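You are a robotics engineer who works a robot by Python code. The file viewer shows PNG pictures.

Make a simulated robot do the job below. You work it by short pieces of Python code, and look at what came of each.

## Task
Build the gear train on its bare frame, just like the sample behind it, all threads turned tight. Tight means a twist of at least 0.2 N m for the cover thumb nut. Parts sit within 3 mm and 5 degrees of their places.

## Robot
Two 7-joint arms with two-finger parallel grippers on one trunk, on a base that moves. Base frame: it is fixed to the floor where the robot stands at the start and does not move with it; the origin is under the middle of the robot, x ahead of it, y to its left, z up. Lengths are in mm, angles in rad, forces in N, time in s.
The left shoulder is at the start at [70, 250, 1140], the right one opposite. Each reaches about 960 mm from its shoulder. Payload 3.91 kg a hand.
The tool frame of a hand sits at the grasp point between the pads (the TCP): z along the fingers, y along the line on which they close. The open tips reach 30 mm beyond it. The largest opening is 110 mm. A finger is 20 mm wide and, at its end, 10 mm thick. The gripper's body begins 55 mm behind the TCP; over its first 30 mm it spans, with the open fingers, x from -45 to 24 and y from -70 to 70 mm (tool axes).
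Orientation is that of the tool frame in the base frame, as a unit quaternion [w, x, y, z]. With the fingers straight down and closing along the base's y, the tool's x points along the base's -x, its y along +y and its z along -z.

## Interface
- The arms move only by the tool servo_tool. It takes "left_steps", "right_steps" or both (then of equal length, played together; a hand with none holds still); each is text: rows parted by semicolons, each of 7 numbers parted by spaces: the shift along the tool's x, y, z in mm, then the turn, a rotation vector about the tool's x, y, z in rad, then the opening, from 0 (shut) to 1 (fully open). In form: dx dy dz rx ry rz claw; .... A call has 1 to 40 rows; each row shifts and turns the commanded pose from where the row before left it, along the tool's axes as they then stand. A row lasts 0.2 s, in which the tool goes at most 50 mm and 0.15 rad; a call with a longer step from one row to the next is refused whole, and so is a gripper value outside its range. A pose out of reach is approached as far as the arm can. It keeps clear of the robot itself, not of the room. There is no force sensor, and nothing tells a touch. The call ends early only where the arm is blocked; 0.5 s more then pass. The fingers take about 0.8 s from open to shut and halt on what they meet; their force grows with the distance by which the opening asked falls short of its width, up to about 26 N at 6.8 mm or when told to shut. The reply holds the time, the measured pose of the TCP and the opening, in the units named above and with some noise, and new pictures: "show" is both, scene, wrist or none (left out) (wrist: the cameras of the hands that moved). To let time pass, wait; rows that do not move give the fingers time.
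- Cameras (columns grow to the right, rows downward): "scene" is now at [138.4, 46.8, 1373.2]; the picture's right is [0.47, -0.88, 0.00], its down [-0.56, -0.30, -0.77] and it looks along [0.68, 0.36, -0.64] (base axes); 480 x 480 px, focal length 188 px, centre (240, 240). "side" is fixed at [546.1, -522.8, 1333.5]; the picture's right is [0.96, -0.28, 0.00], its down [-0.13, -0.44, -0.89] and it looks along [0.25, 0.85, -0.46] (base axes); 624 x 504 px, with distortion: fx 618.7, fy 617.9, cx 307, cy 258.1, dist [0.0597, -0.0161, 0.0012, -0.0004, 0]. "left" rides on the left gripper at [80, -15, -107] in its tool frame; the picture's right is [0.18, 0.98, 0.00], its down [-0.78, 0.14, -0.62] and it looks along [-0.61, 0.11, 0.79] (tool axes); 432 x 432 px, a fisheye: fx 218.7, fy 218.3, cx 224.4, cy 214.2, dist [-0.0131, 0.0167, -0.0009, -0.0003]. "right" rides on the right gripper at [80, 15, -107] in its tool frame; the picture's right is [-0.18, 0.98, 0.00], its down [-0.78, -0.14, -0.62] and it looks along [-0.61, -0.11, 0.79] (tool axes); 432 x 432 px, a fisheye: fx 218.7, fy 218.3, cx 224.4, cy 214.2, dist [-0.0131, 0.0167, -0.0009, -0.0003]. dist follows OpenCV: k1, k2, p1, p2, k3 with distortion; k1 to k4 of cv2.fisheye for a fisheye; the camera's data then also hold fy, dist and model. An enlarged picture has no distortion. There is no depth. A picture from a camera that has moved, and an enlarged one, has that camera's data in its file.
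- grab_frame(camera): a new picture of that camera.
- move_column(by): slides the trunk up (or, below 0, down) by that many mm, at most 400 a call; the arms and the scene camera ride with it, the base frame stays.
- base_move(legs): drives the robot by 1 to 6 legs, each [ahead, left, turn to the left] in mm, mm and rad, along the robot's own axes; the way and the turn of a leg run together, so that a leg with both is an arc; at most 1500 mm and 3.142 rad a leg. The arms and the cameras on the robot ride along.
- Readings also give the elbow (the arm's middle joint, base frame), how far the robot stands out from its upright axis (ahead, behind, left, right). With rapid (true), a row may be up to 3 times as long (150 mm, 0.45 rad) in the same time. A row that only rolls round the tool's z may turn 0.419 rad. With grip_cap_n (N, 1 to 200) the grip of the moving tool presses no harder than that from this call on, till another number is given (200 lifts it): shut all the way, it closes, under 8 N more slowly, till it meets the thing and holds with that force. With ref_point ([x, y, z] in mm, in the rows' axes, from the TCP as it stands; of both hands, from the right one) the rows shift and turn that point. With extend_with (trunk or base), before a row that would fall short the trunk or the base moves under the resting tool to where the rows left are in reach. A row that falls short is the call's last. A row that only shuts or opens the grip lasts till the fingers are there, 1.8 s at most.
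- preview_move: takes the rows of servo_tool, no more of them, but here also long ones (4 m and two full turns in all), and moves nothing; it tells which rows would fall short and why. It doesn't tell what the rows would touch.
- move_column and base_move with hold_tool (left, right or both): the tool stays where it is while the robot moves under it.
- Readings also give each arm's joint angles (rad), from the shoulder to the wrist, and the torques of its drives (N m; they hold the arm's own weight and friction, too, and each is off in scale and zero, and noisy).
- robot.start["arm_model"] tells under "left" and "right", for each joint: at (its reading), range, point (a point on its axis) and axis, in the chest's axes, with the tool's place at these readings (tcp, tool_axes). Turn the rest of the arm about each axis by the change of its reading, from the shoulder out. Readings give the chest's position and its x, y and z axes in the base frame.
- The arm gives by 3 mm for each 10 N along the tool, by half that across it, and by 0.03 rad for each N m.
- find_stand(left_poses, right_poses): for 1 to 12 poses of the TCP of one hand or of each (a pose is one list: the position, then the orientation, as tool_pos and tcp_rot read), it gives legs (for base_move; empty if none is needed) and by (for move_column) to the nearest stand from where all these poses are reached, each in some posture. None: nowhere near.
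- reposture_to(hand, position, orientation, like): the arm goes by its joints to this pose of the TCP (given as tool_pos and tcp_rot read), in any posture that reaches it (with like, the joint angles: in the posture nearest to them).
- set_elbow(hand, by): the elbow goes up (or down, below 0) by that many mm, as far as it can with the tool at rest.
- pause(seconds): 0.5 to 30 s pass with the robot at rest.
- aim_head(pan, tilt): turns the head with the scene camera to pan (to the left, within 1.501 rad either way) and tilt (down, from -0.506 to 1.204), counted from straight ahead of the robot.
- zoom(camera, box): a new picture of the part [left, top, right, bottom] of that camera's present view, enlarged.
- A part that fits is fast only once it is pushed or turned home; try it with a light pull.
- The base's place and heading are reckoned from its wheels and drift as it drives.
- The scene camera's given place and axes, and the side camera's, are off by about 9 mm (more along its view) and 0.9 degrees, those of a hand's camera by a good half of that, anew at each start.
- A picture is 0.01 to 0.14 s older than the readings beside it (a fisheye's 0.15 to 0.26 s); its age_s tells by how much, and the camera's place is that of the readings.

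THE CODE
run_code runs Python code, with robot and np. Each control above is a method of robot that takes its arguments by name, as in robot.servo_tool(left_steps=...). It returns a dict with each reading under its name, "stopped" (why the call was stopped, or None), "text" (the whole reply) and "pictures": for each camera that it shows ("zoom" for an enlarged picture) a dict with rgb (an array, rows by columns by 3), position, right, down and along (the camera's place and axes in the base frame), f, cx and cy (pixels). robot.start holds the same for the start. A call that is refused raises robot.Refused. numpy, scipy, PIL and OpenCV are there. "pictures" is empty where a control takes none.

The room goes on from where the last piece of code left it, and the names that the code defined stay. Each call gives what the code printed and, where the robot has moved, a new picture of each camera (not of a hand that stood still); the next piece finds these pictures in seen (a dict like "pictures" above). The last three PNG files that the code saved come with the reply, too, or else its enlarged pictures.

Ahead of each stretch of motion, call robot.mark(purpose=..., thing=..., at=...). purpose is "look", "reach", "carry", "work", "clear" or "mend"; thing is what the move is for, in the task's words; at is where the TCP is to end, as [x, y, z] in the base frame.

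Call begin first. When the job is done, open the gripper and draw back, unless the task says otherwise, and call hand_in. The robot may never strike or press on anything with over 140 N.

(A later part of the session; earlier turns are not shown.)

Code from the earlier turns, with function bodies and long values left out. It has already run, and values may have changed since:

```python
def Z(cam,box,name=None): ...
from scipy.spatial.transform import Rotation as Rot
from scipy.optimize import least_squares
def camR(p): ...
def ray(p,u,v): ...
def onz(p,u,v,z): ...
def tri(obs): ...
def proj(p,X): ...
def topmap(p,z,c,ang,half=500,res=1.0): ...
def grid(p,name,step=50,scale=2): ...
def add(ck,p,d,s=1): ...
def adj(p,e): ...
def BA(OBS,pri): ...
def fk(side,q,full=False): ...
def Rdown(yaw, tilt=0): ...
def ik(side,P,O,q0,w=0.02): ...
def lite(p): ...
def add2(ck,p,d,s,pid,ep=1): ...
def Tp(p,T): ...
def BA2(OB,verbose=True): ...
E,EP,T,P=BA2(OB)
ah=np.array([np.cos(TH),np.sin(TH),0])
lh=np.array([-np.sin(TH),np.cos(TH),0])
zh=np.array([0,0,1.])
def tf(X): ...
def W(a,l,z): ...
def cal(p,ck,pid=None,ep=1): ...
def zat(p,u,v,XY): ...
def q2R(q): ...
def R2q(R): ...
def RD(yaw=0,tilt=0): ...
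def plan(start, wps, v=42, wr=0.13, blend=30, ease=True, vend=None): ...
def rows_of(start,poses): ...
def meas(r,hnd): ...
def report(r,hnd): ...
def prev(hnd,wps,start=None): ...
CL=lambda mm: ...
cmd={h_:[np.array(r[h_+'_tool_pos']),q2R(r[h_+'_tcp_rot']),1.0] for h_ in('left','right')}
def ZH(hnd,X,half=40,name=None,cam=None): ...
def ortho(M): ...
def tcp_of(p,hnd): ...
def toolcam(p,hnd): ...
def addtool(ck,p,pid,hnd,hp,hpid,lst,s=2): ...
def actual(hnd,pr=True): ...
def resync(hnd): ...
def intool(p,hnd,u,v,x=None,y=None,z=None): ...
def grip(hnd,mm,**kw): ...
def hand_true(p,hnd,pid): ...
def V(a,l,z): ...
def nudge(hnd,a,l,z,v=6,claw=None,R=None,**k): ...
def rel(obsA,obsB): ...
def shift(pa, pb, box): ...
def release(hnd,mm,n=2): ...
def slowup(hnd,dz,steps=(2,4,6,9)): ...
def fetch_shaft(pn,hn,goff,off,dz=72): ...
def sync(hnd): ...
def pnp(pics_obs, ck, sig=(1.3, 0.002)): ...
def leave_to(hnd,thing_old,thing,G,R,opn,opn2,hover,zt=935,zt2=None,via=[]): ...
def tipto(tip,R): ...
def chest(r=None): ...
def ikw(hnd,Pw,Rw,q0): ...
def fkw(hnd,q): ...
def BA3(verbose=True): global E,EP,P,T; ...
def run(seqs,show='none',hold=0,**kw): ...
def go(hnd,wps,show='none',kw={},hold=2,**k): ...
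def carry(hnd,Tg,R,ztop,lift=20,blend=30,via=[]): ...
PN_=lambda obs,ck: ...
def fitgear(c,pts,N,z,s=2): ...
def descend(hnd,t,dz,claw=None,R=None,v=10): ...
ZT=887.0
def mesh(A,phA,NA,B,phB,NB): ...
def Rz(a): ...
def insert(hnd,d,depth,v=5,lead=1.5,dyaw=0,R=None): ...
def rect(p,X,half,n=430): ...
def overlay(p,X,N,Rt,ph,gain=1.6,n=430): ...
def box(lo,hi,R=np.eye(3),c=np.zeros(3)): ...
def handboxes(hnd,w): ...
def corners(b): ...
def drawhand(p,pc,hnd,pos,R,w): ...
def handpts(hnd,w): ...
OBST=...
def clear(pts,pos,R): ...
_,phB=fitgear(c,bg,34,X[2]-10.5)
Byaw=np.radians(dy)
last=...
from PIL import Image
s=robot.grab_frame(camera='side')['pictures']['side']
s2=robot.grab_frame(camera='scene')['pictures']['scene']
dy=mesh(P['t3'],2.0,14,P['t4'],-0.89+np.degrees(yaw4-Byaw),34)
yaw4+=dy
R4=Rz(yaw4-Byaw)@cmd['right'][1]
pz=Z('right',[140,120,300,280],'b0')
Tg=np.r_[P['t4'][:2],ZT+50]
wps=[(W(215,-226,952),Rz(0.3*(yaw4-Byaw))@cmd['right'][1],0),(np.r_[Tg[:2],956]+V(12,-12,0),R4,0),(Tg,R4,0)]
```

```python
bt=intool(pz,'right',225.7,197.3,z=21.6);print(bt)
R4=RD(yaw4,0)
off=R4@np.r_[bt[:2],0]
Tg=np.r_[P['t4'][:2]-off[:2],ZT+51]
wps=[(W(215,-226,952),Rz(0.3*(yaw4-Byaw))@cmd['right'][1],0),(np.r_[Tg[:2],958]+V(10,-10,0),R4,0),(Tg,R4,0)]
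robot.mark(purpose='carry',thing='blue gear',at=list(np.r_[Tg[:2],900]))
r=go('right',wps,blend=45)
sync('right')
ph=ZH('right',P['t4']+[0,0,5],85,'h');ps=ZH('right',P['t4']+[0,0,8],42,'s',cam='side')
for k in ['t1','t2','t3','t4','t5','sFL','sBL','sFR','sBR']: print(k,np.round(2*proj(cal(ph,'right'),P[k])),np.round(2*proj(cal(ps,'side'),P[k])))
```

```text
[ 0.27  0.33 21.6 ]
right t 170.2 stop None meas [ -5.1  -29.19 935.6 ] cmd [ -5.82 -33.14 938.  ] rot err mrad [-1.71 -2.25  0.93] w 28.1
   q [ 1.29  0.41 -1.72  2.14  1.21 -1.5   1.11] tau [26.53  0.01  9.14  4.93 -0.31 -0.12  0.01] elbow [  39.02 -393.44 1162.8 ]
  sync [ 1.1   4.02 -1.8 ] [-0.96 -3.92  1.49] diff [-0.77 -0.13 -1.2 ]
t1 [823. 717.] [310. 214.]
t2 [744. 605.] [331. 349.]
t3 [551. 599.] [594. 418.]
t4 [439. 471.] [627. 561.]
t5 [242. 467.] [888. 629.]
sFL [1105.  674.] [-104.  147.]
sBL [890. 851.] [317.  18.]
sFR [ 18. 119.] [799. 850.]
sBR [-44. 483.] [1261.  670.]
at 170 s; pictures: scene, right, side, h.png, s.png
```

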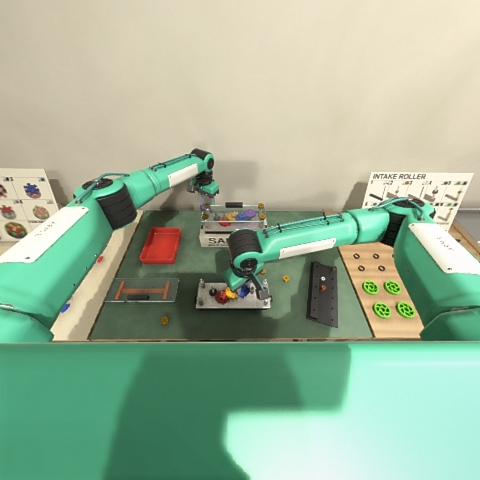

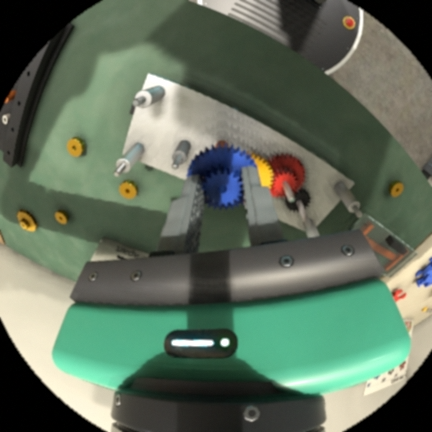

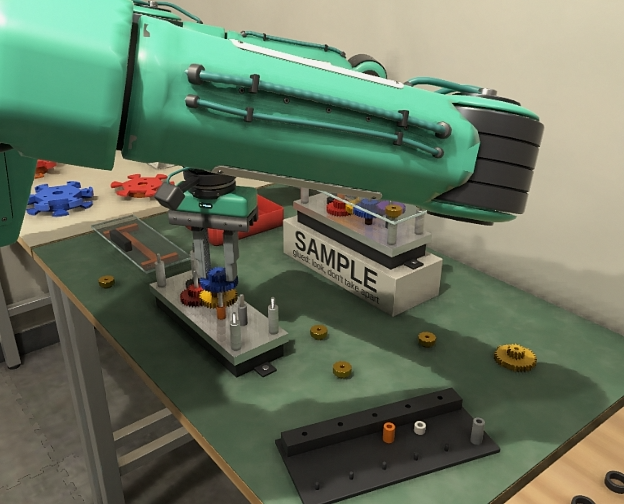

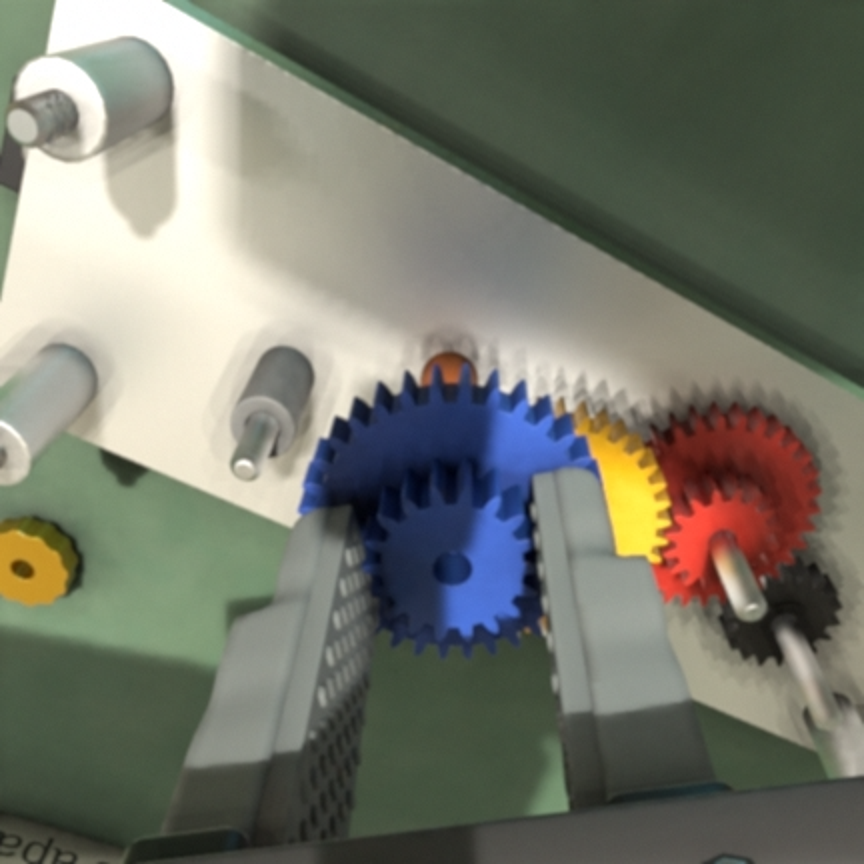

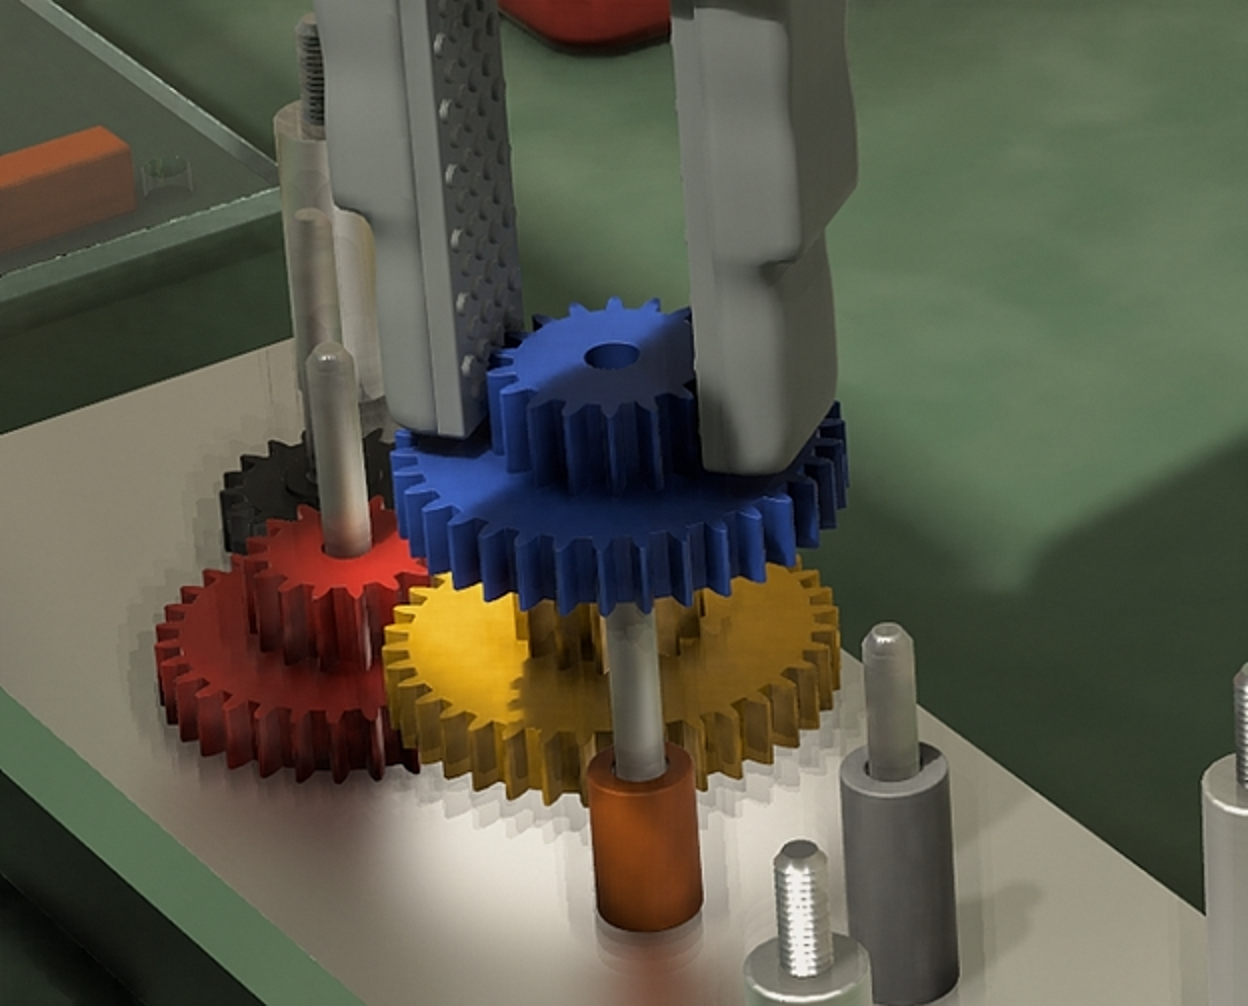

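```python
e=PN_([(ph,P['t2'],750.5/2,609/2),(ph,P['t5'],244/2,467/2),(ph,P['sFR'],22/2,126/2),(ph,P['t1'],826/2,718/2)],'right')
ch=adj(ph,e);cs=cal(ps,'side')
X,err=tri([(ch,452.5/2,567.5/2),(cs,611.5/2,355.5/2)])
print(tf(X),err,'d',tf(X)-tf(P['t4']))
Xb,phb=fitgear(cs,[(393,455),(404,490),(426,510),(451,523),(477,532),(506,539),(539,544),(573,546),(607,547),(646,545),(685,540),(722,530),(756,517),(787,502)],34,X[2]-10)
Xs,phs=fitgear(cs,[(610,417),(571,415),(533,408),(503,393),(487,372),(494,350),(576,300),(616,298),(657,300),(654,414)],18,X[2])
o=np.hstack([overlay(cs,np.r_[X[:2],X[2]-10],34,26.6,-0.89+np.degrees(yaw4-Byaw)),overlay(ch,np.r_[X[:2],X[2]-10],34,26.6,-0.89+np.degrees(yaw4-Byaw)),overlay(cs,X,18,14.5,3.55+np.degrees(yaw4-Byaw))]);Image.fromarray(o).save('o.png')
print((-0.89+np.degrees(yaw4-Byaw))%(360/34),(3.55+np.degrees(yaw4-Byaw))%20)
```

```text
pnp [-0.54 -0.64  0.09] [ 0.11  1.03 -0.65] res [-1.59 -0.73  1.06  1.64  0.05 -1.17  0.25  0.54]
[ -3.88 -29.28 912.66] [0.3 0.3] d [ 2.36  3.76 25.66]
  gear [ -4.67 -30.66 902.66] R 26.87 rms 0.21 phase 1.22 (pitch 10.59, coh 0.31)
  gear [ -4.09 -29.92 912.66] R 14.91 rms 0.30 phase -2.77 (pitch 20.00, coh 0.92)
0.8646036817168667 17.069309564069805
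at 170 s; pictures: o.png
```

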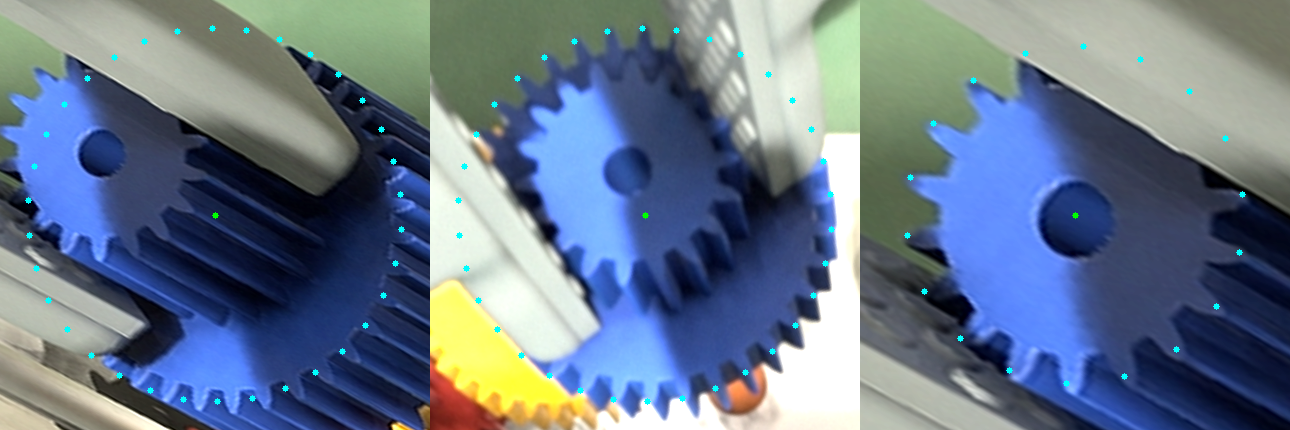

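```python
robot.mark(purpose='carry',thing='blue gear',at=list(cmd['right'][0]+V(-2.3,-3.55,-34.3)))
r=insert('right',(2.3,3.55,5.66),16.5,v=5,lead=2.0)
ph=ZH('right',P['t4'],50,'h');ps=ZH('right',P['t4']+[0,0,-10],36,'s',cam='side')
```

```text
right t 172.1 stop None meas [ -8.44 -33.57 915.1 ] cmd [ -7.02 -32.68 914.04] rot err mrad [-0.75  1.67 -0.56] w 28.1
   q [ 1.26  0.41 -1.76  2.13  1.16 -1.47  1.11] tau [26.33  0.14  9.16  4.97 -0.05 -0.05 -0.17] elbow [  35.28 -400.46 1154.  ]
at 172 s; pictures: scene, right, side, h.png, s.png
```

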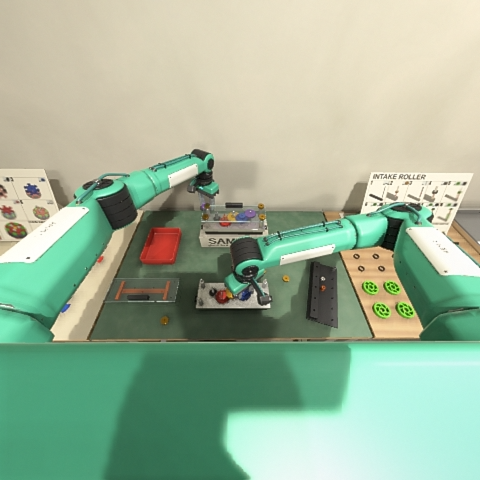

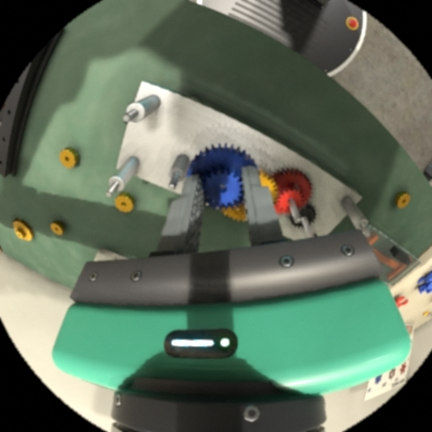

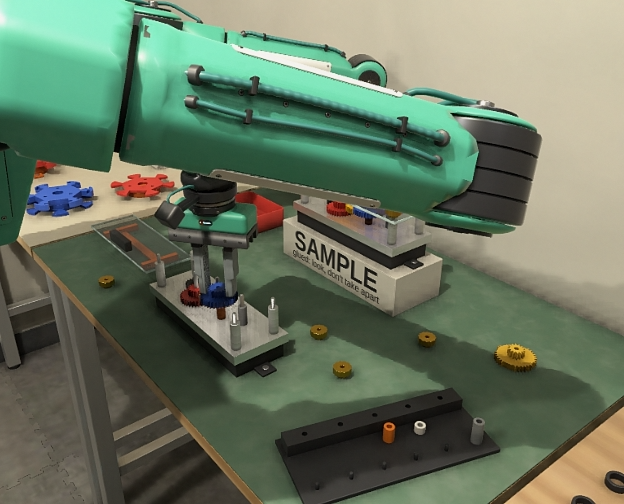

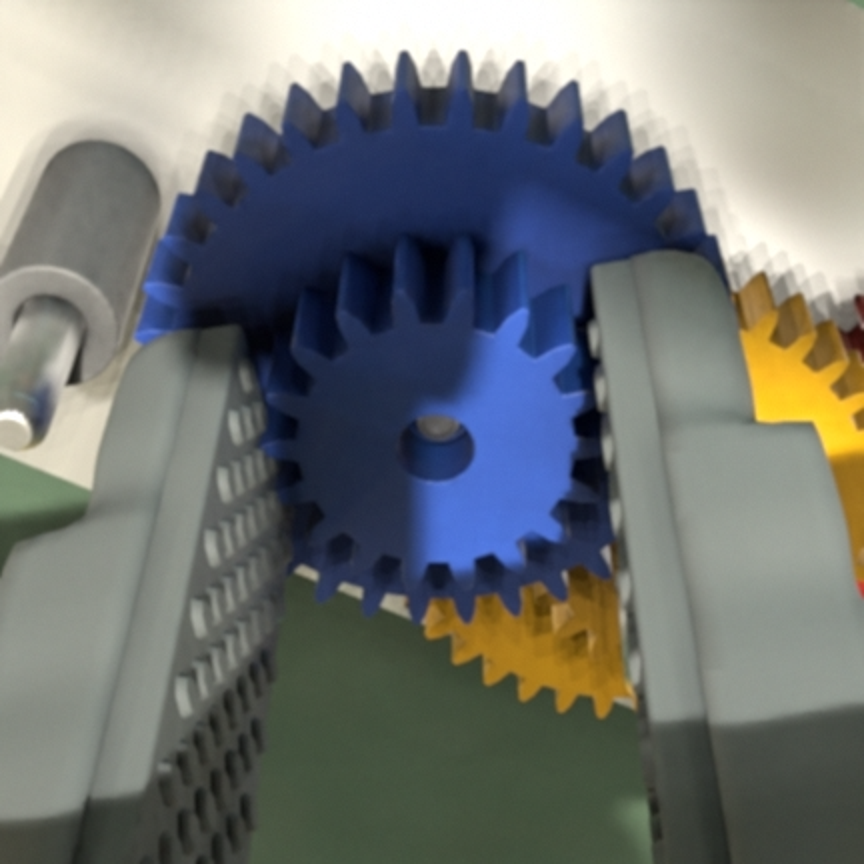

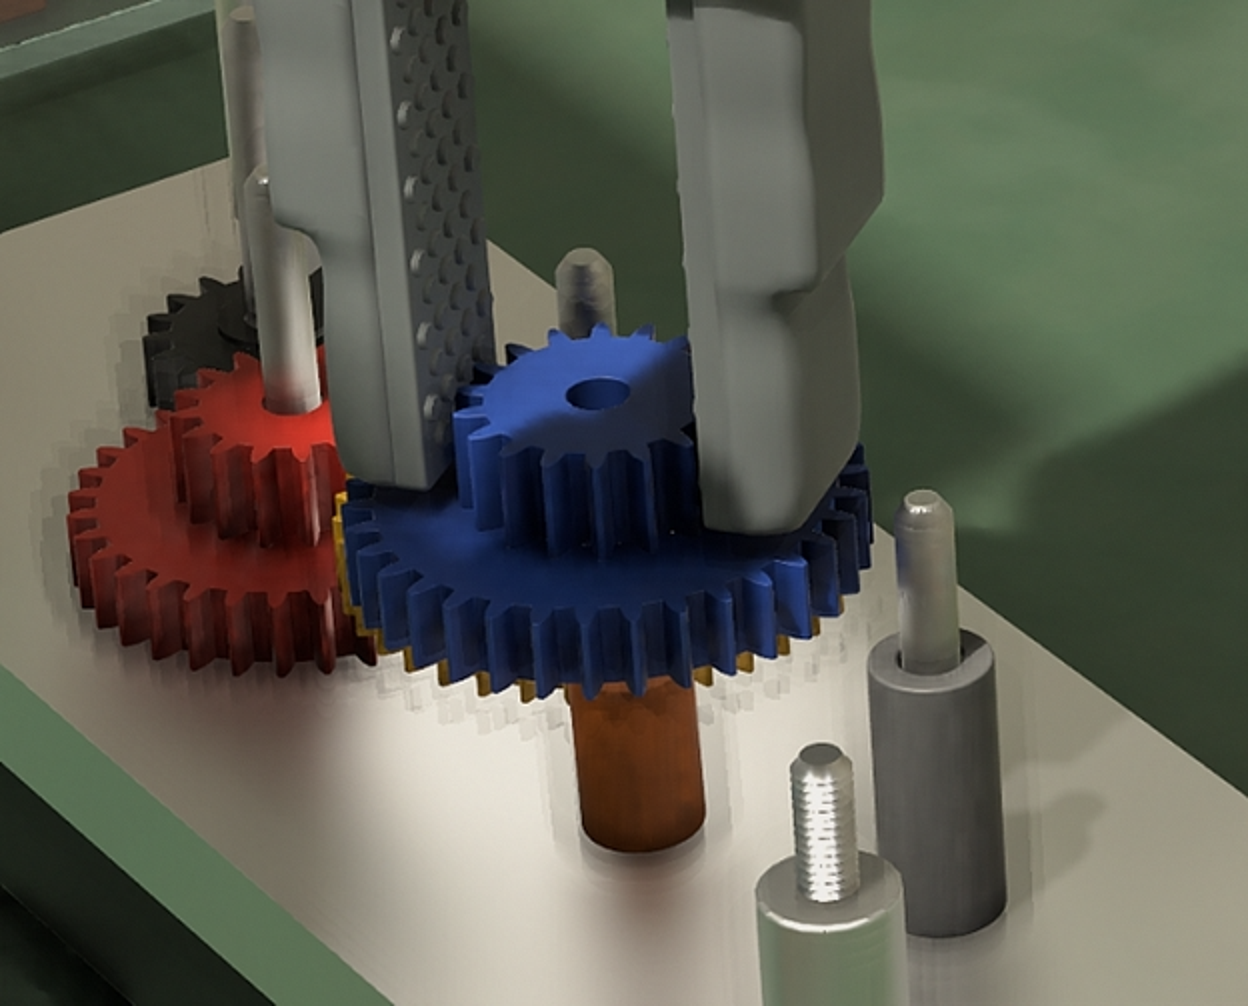

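```python
cs=cal(ps,'side');zt_,er=zat(cs,597.5/2,393.5/2,P['t4']);print(zt_,er)
dz=zt_-878.4;print(dz)
r=nudge('right',0,0,-(dz+0.2),v=3.5)
ph=ZH('right',P['t4'],50,'h');ps=ZH('right',P['t4']+[0,0,-10],36,'s',cam='side')
print(2*proj(cal(ps,'side'),np.r_[P['t4'][:2],878.4]))
```

```text
890.09 1.84
11.690000000000055
right t 173.8 stop None meas [ -9.44 -35.   903.2 ] cmd [ -7.02 -32.68 902.15] rot err mrad [ 6.   -3.46 -0.54] w 28.1
   q [ 1.25  0.42 -1.77  2.12  1.13 -1.45  1.11] tau [24.06  1.53  6.1   5.27  0.16 -0.3  -0.08] elbow [  31.95 -398.82 1148.8 ]
[622.67 490.86]
at 174 s; pictures: scene, right, side, h.png, s.png
```

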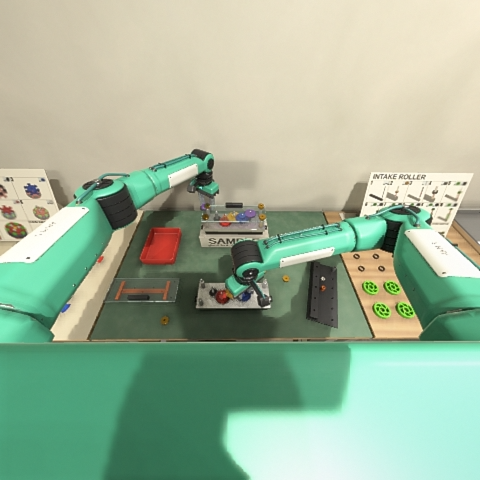

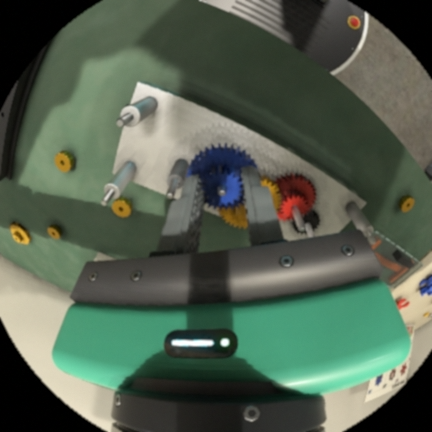

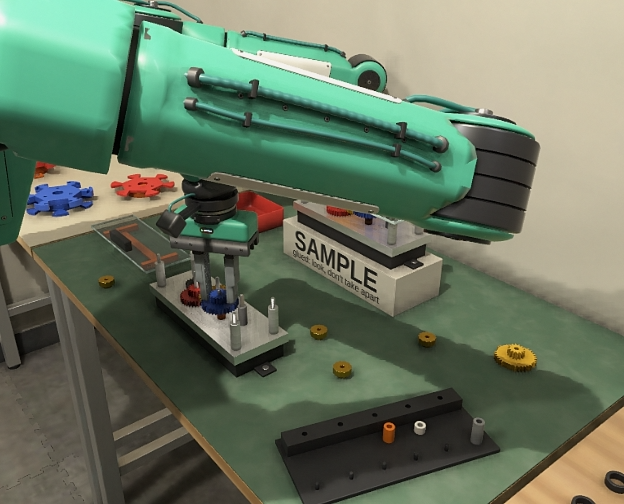

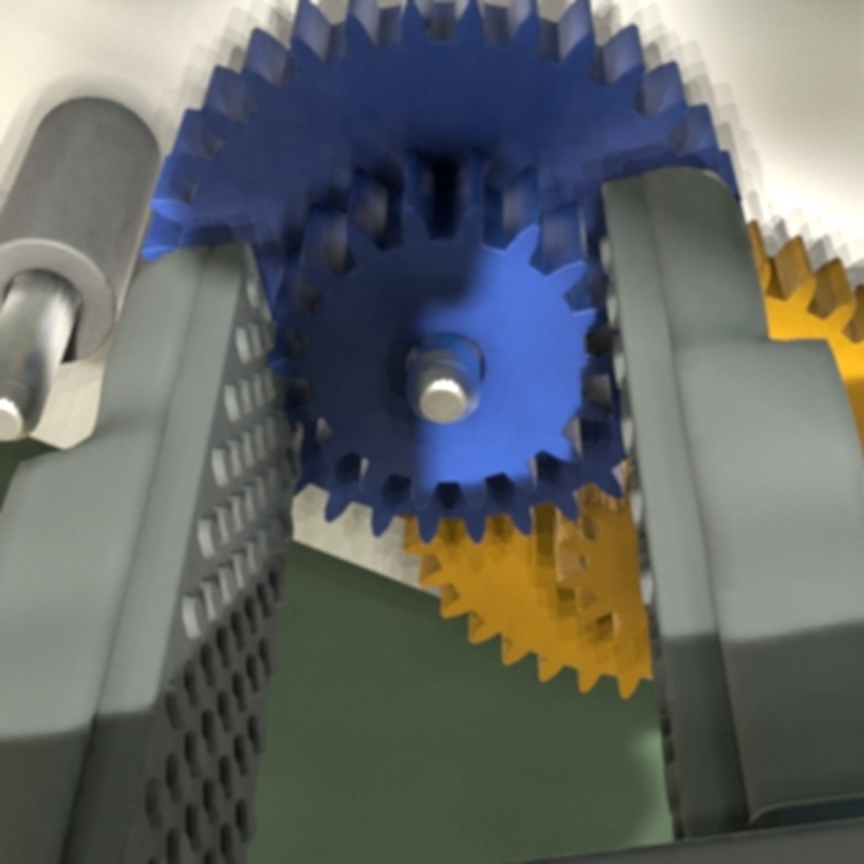

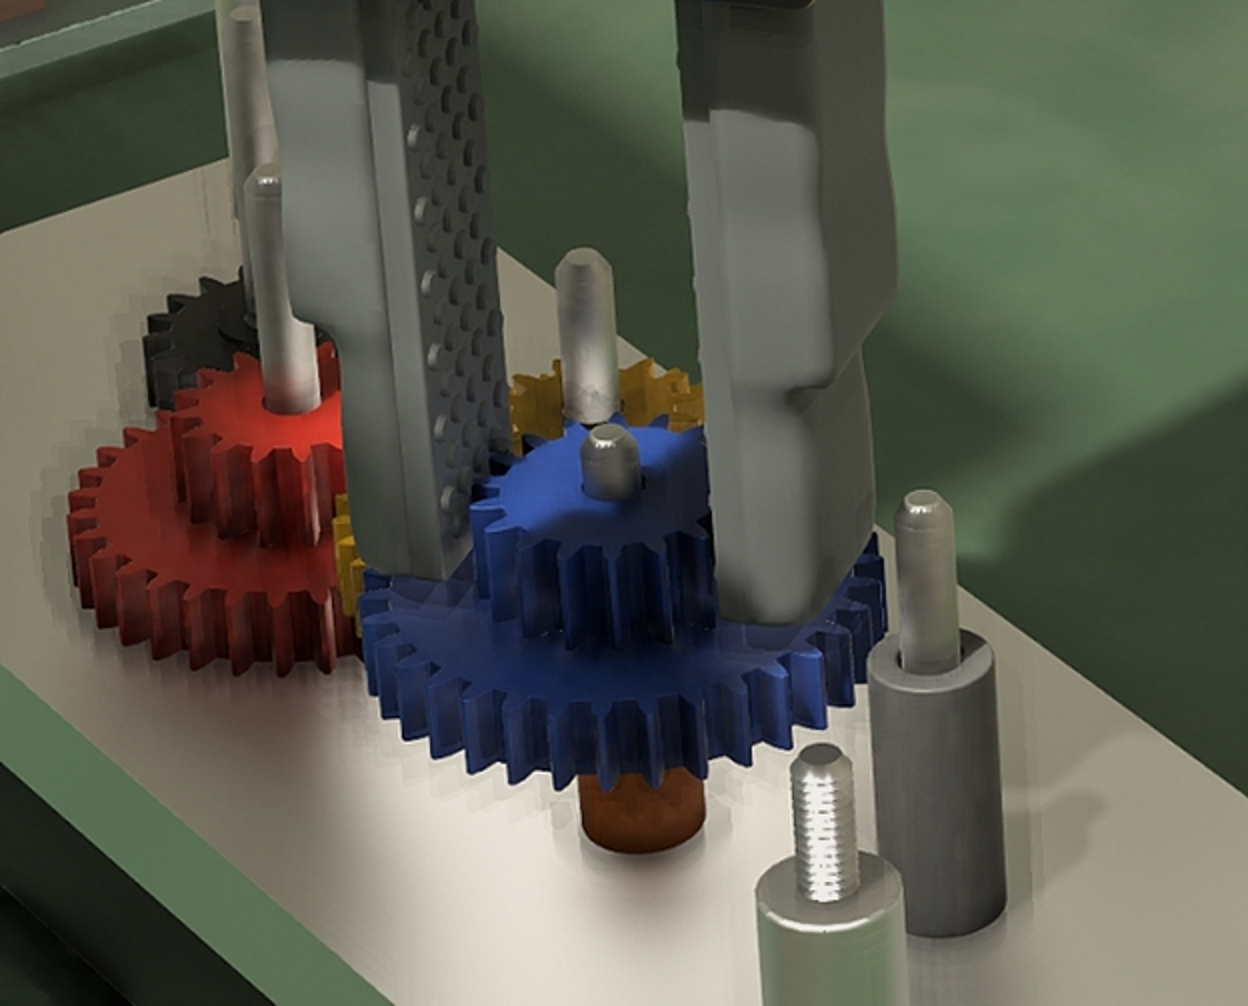

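```python
Rw=RD(1.277,0);G=np.r_[P['w1'][:2],836.3]
leave_to('right','blue gear','white spacer',G,Rw,36,30,22,zt=925,zt2=905,via=[(W(20,-150,945),RD(0.9,0),CL(32))])
ph=ZH('right',P['w1'],55,'h');ps=ZH('right',P['t4']+[0,0,-15],42,'s',cam='side');ps2=ZH('right',P['w1']+[0,0,5],42,'s2',cam='side')
print(2*proj(cal(ps,'side'),np.r_[P['t4'][:2],878.4]))
```

```text
right t 174.6 stop None meas [ -9.75 -35.52 903.  ] cmd [ -7.02 -32.68 902.15] rot err mrad [ 2.04 -4.01  0.43] w 36.2
   q [ 1.25  0.42 -1.78  2.12  1.13 -1.45  1.11] tau [26.21 -1.29  7.93  4.96 -0.28 -0.2  -0.05] elbow [  31.95 -398.82 1148.8 ]
right t 177.9 stop None meas [  68.13 -351.82  859.  ] cmd [  71.83 -348.83  858.3 ] rot err mrad [ 3.6   1.74 -4.42] w 31.0
   q [ 1.33  1.14 -1.91  2.    1.22 -1.12 -0.32] tau [20.94  4.32  8.57  4.19 -0.3  -0.07 -0.09] elbow [-143.63 -605.8  1217.1 ]
  sync [-4.07 -3.12  1.04] [ 3.94  1.2  -4.88] diff [ 0.77  0.25 -0.69]
[619.06 457.03]
at 178 s; pictures: scene, right, side, h.png, s.png, s2.png
```

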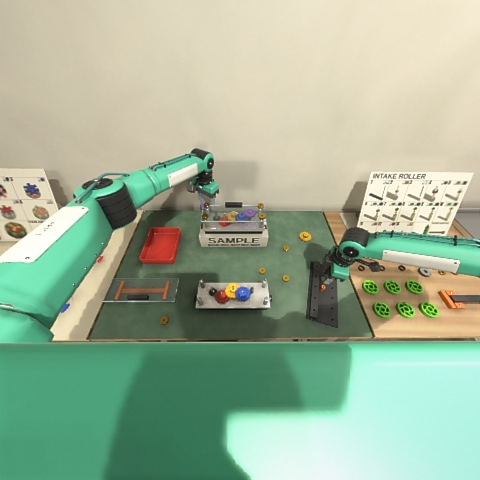

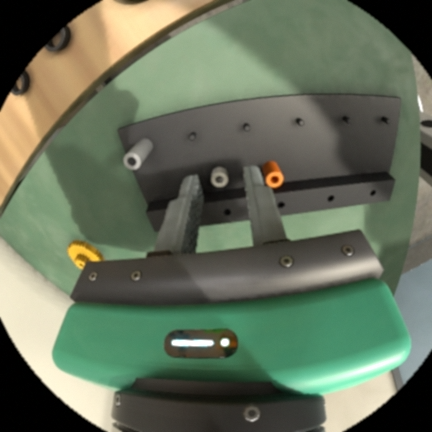

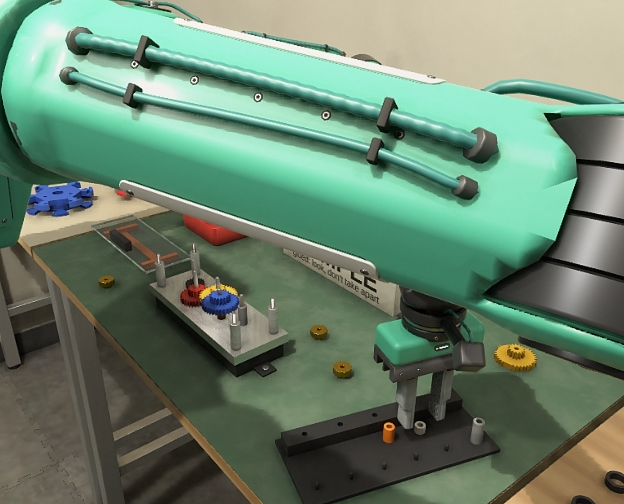

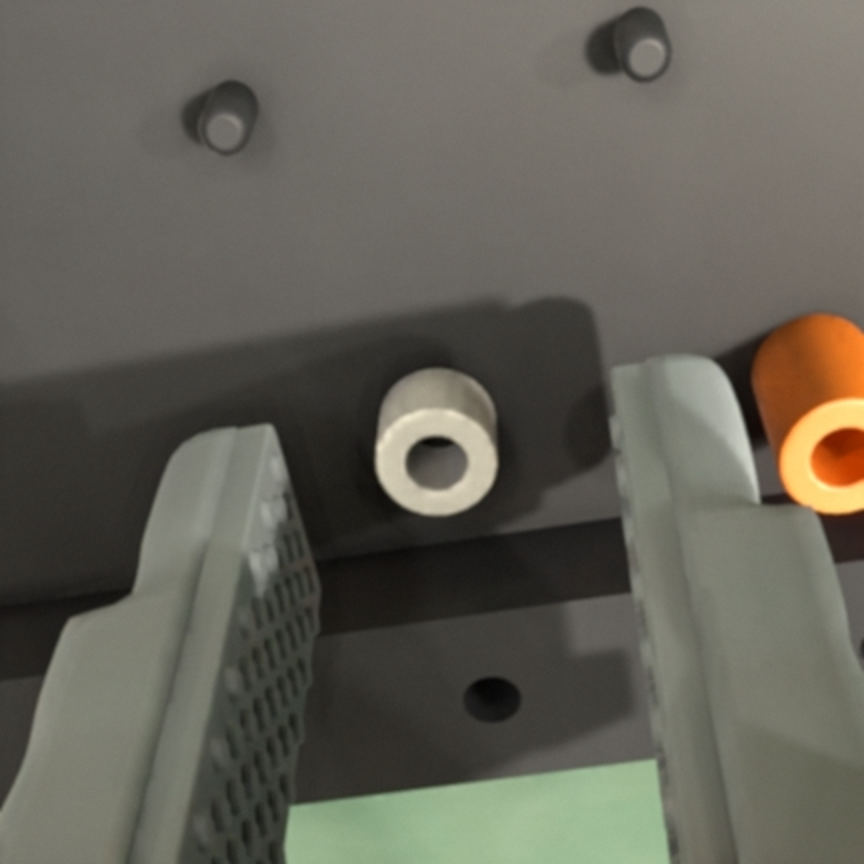

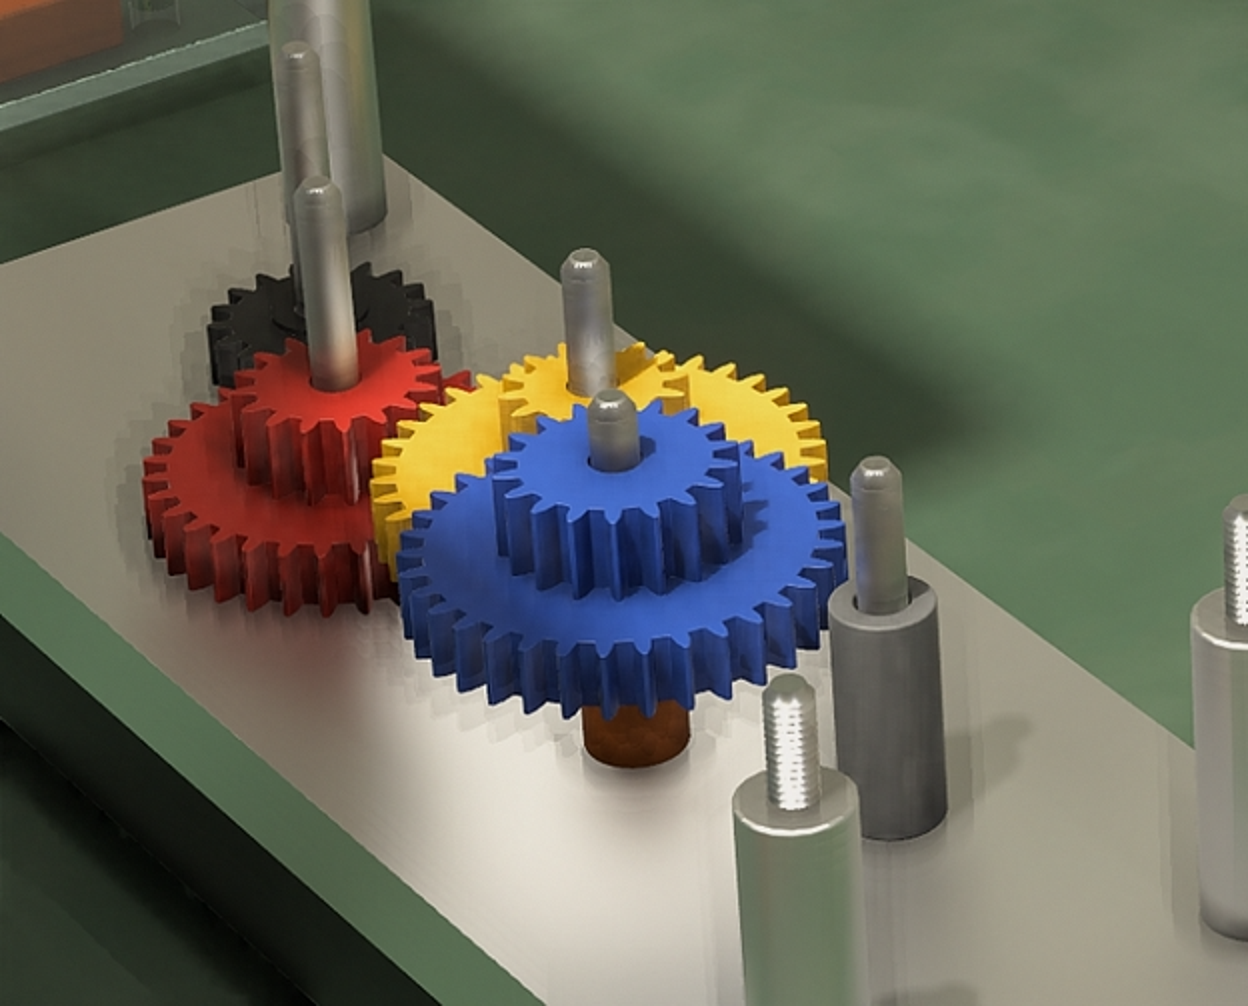

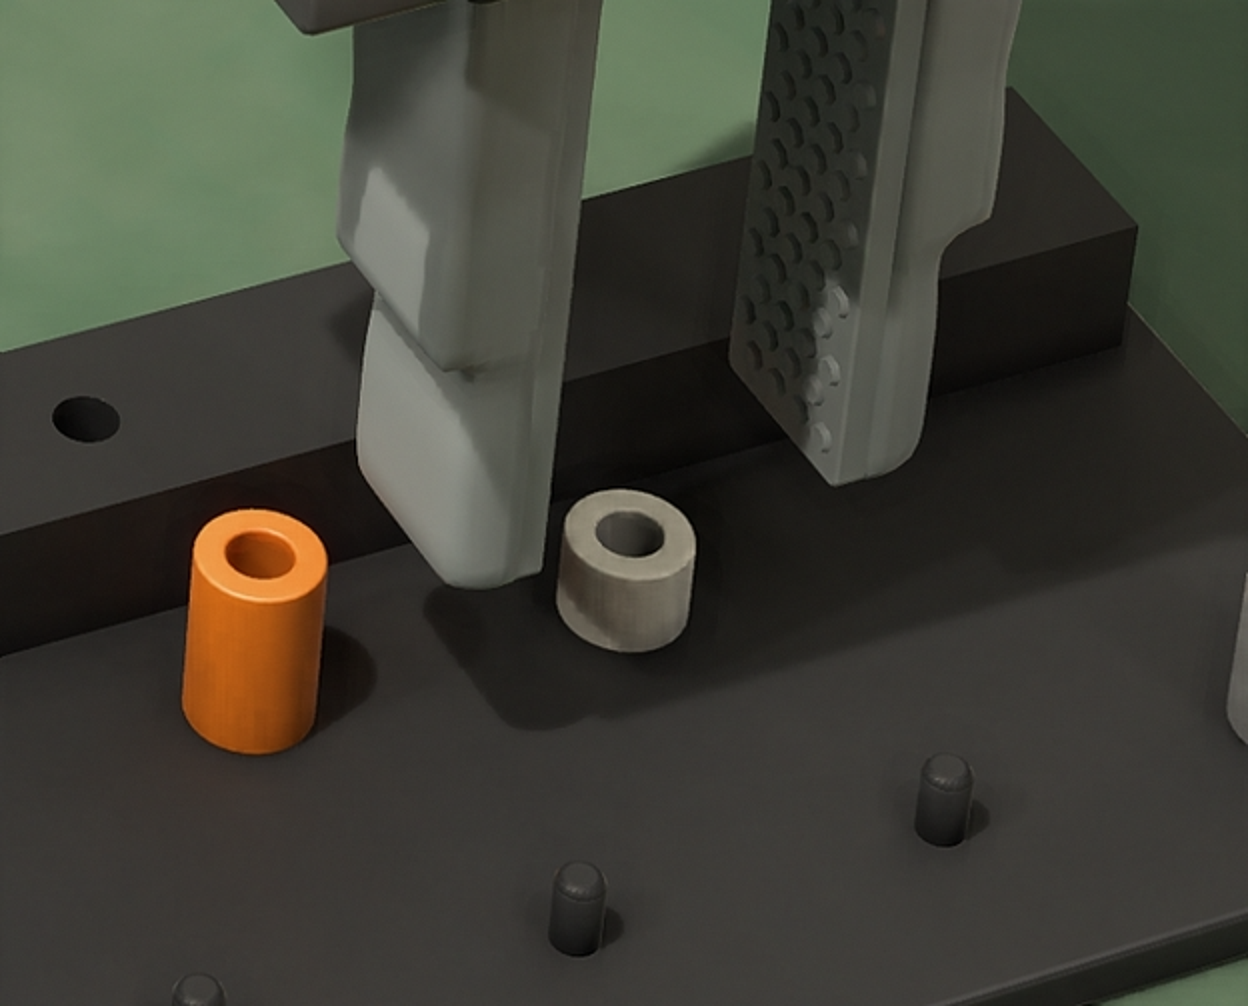

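```python
cs=cal(ps,'side')
Xs,phs=fitgear(cs,[(613,522),(571,520),(536,511),(507,495),(491,476),(494,455),(510,433),(540,416),(578,404),(657,403),(692,409),(722,423),(737,468),(695,507),(657,518)],18,878.4)
pw=ph;pw_s=ps2
pz=Z('left',[140,120,300,280]);grid(pz,'h')
o=overlay(cs,Xs,18,14.7,phs);Image.fromarray(o).save('o.png')
print(np.round(Rot.from_matrix(cmd['left'][1]@RD(-0.589,0).T).as_rotvec()@np.array([ah,lh,zh]).T,4))
actual('left')
```

```text
gear [ -6.91 -33.44 878.4 ] R 14.61 rms 0.31 phase -3.09 (pitch 20.00, coh 0.94)
[ 0.02  0.02 -0.  ]
  actual [399.8  117.32 920.12] vs cmd [-0.3  -2.22 -0.38] rot [ 1.98 -2.24 -0.32]
at 178 s; pictures: h.png, o.png
```

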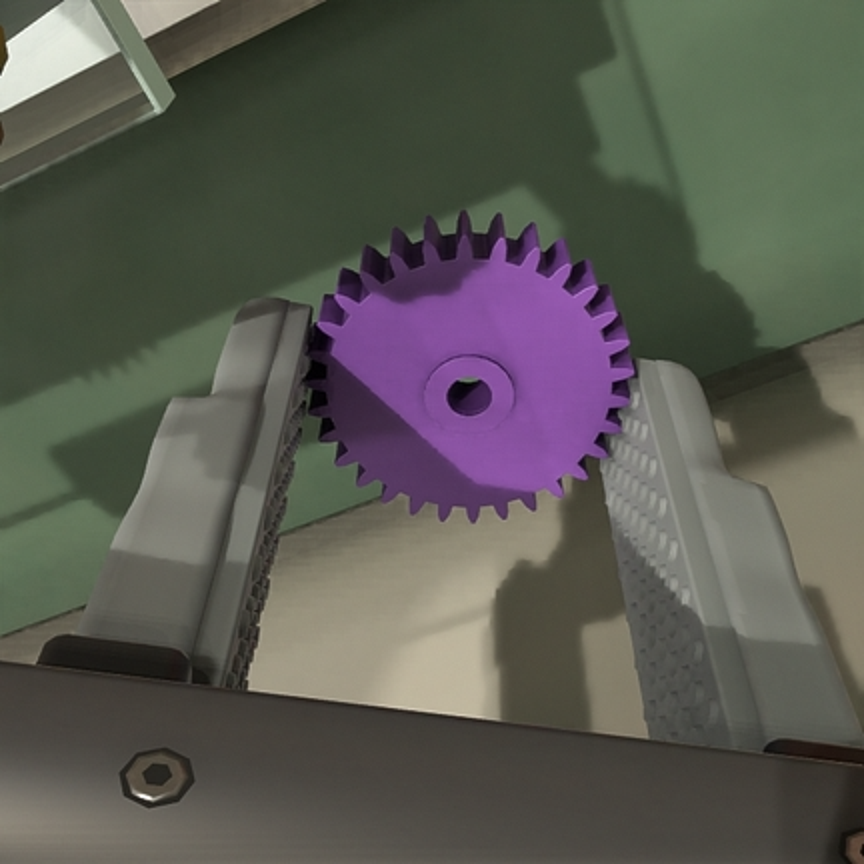

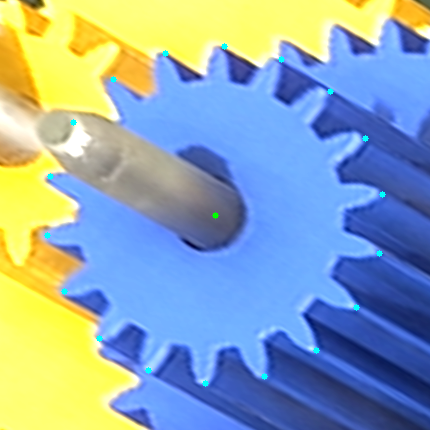

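```python
tips=[(0,464,236),(1,499,238),(2,533,248),(3,565,265),(4,592,287),(5,615,314),(6,629,343),(9,624,433),(10,608,458),(11,586,480),(12,560,497),(13,534,511),(14,504,519),(15,473,522),(16,442,521),(17,413,515),(18,384,502),(19,359,486),(20,337,464),(21,321,439),(22,310,413),(25,318,325),(26,337,297),(27,364,273),(28,395,253),(29,430,241)]
ct=adj(toolcam(pz,'left'),E['left'])
def gp(x,k):
    Rg=Rot.from_rotvec([x[3],x[4],0]).as_matrix();an=x[5]+2*np.pi*k/30
    return x[:3]+Rg@np.array([x[6]*np.cos(an),x[6]*np.sin(an),0])
def res(x): return np.r_[np.ravel([proj(ct,gp(x,k))-[u/2,v/2] for k,u,v in tips]),(x[6]-23.9)/0.15,x[1]/0.5]
f=least_squares(res,[2.5,0,25,0,0,0,23.9]);x=f.x;print(np.round(x,3),np.sqrt(np.mean(f.fun**2)))
Rl=cmd['left'][1]
v0=Rl@(gp(x,0)-x[:3]);php=np.degrees(np.arctan2(v0@lh,v0@ah))%12;print('phase now',php)
nrm=Rl@Rot.from_rotvec([x[3],x[4],0]).as_matrix()@[0,0,-1];print('normal',nrm@ah,nrm@lh)
print(intool(pz,'left',469.5/2,396.5/2,z=x[2]-1))
```

```text
[ 2.11  0.51 25.96 -0.01 -0.04 -0.22 23.87] 0.6686250203864518
phase now 2.394794287813255
normal -0.019821210404849188 -0.005426062312251707
[ 2.13  0.58 24.96]
at 178 s; pictures: none, as the robot has not moved
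```

```python
dl=-0.62
dy=mesh(P['t4'],-3.1,18,P['t5'],php+np.degrees(dl),30);dl+=dy
Rc_=Rot.from_rotvec(0.7*np.cross(nrm,[0,0,1])).as_matrix()
R5=Rz(dl)@Rc_@Rl
bp=np.array([2.1,0.4,35.0])
Tg=P['t5']+[0,0,9]-R5@bp
print(tf(Tg),dl)
wps=[(W(396,119,1035),Rl,0),(W(215,45,1030),Rz(dl*.5)@Rl,0),(np.r_[Tg[:2],960]+V(6,3,0),R5,0),(Tg,R5,0)]
r=robot.preview_move(left_steps=rows_of(cmd['left'],plan(cmd['left'],wps,blend=40)));print(r['text'])
if r['text'].startswith('every'):
    robot.mark(purpose='carry',thing='purple gear',at=list(np.r_[Tg[:2],904]))
    r=go('left',wps,blend=40)
    sync('left')
    ph=ZH('left',P['t5']+[0,0,5],90,'h');ps=ZH('left',P['t5']+[0,0,0],42,'s',cam='side')
    for k in ['t1','t2','t3','t4','t5','sFL','sBL','sFR','sBR']: print(k,np.round(2*proj(cal(ph,'left'),P[k])),np.round(2*proj(cal(ps,'side'),P[k])))
```

```text
mesh error -0.15 pitch; turn B by -1.83 deg; dist 36.13
[ 10.33 -68.78 930.91] -0.6519722910441159
every row is in reach
left t 182.3 stop None meas [ 10.09 -67.76 931.8 ] cmd [ 10.33 -68.78 930.91] rot err mrad [-3.4  -1.61  5.81] w 46.5
   q [ 1.28  0.17 -1.7   1.91  1.26 -1.52  0.54] tau [21.73 -2.57  5.15  4.48  0.12 -0.06  0.09] elbow [  65.59  294.46 1155.7 ]
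  sync [0.25 0.69 0.71] [-3.29 -2.04  5.23] diff [-0.97  0.65  0.36]
t1 [1011. -489.] [46. 88.]
t2 [ 698. -218.] [ 67. 223.]
t3 [633. 128.] [330. 293.]
t4 [443. 269.] [362. 435.]
t5 [430. 461.] [624. 503.]
sFL [ 1131. -1666.] [-368.   22.]
sBL [1565. -890.] [  53. -107.]
sFR [147. 564.] [535. 724.]
sBR [419. 678.] [997. 545.]
at 182 s; pictures: scene, left, side, h.png, s.png
```

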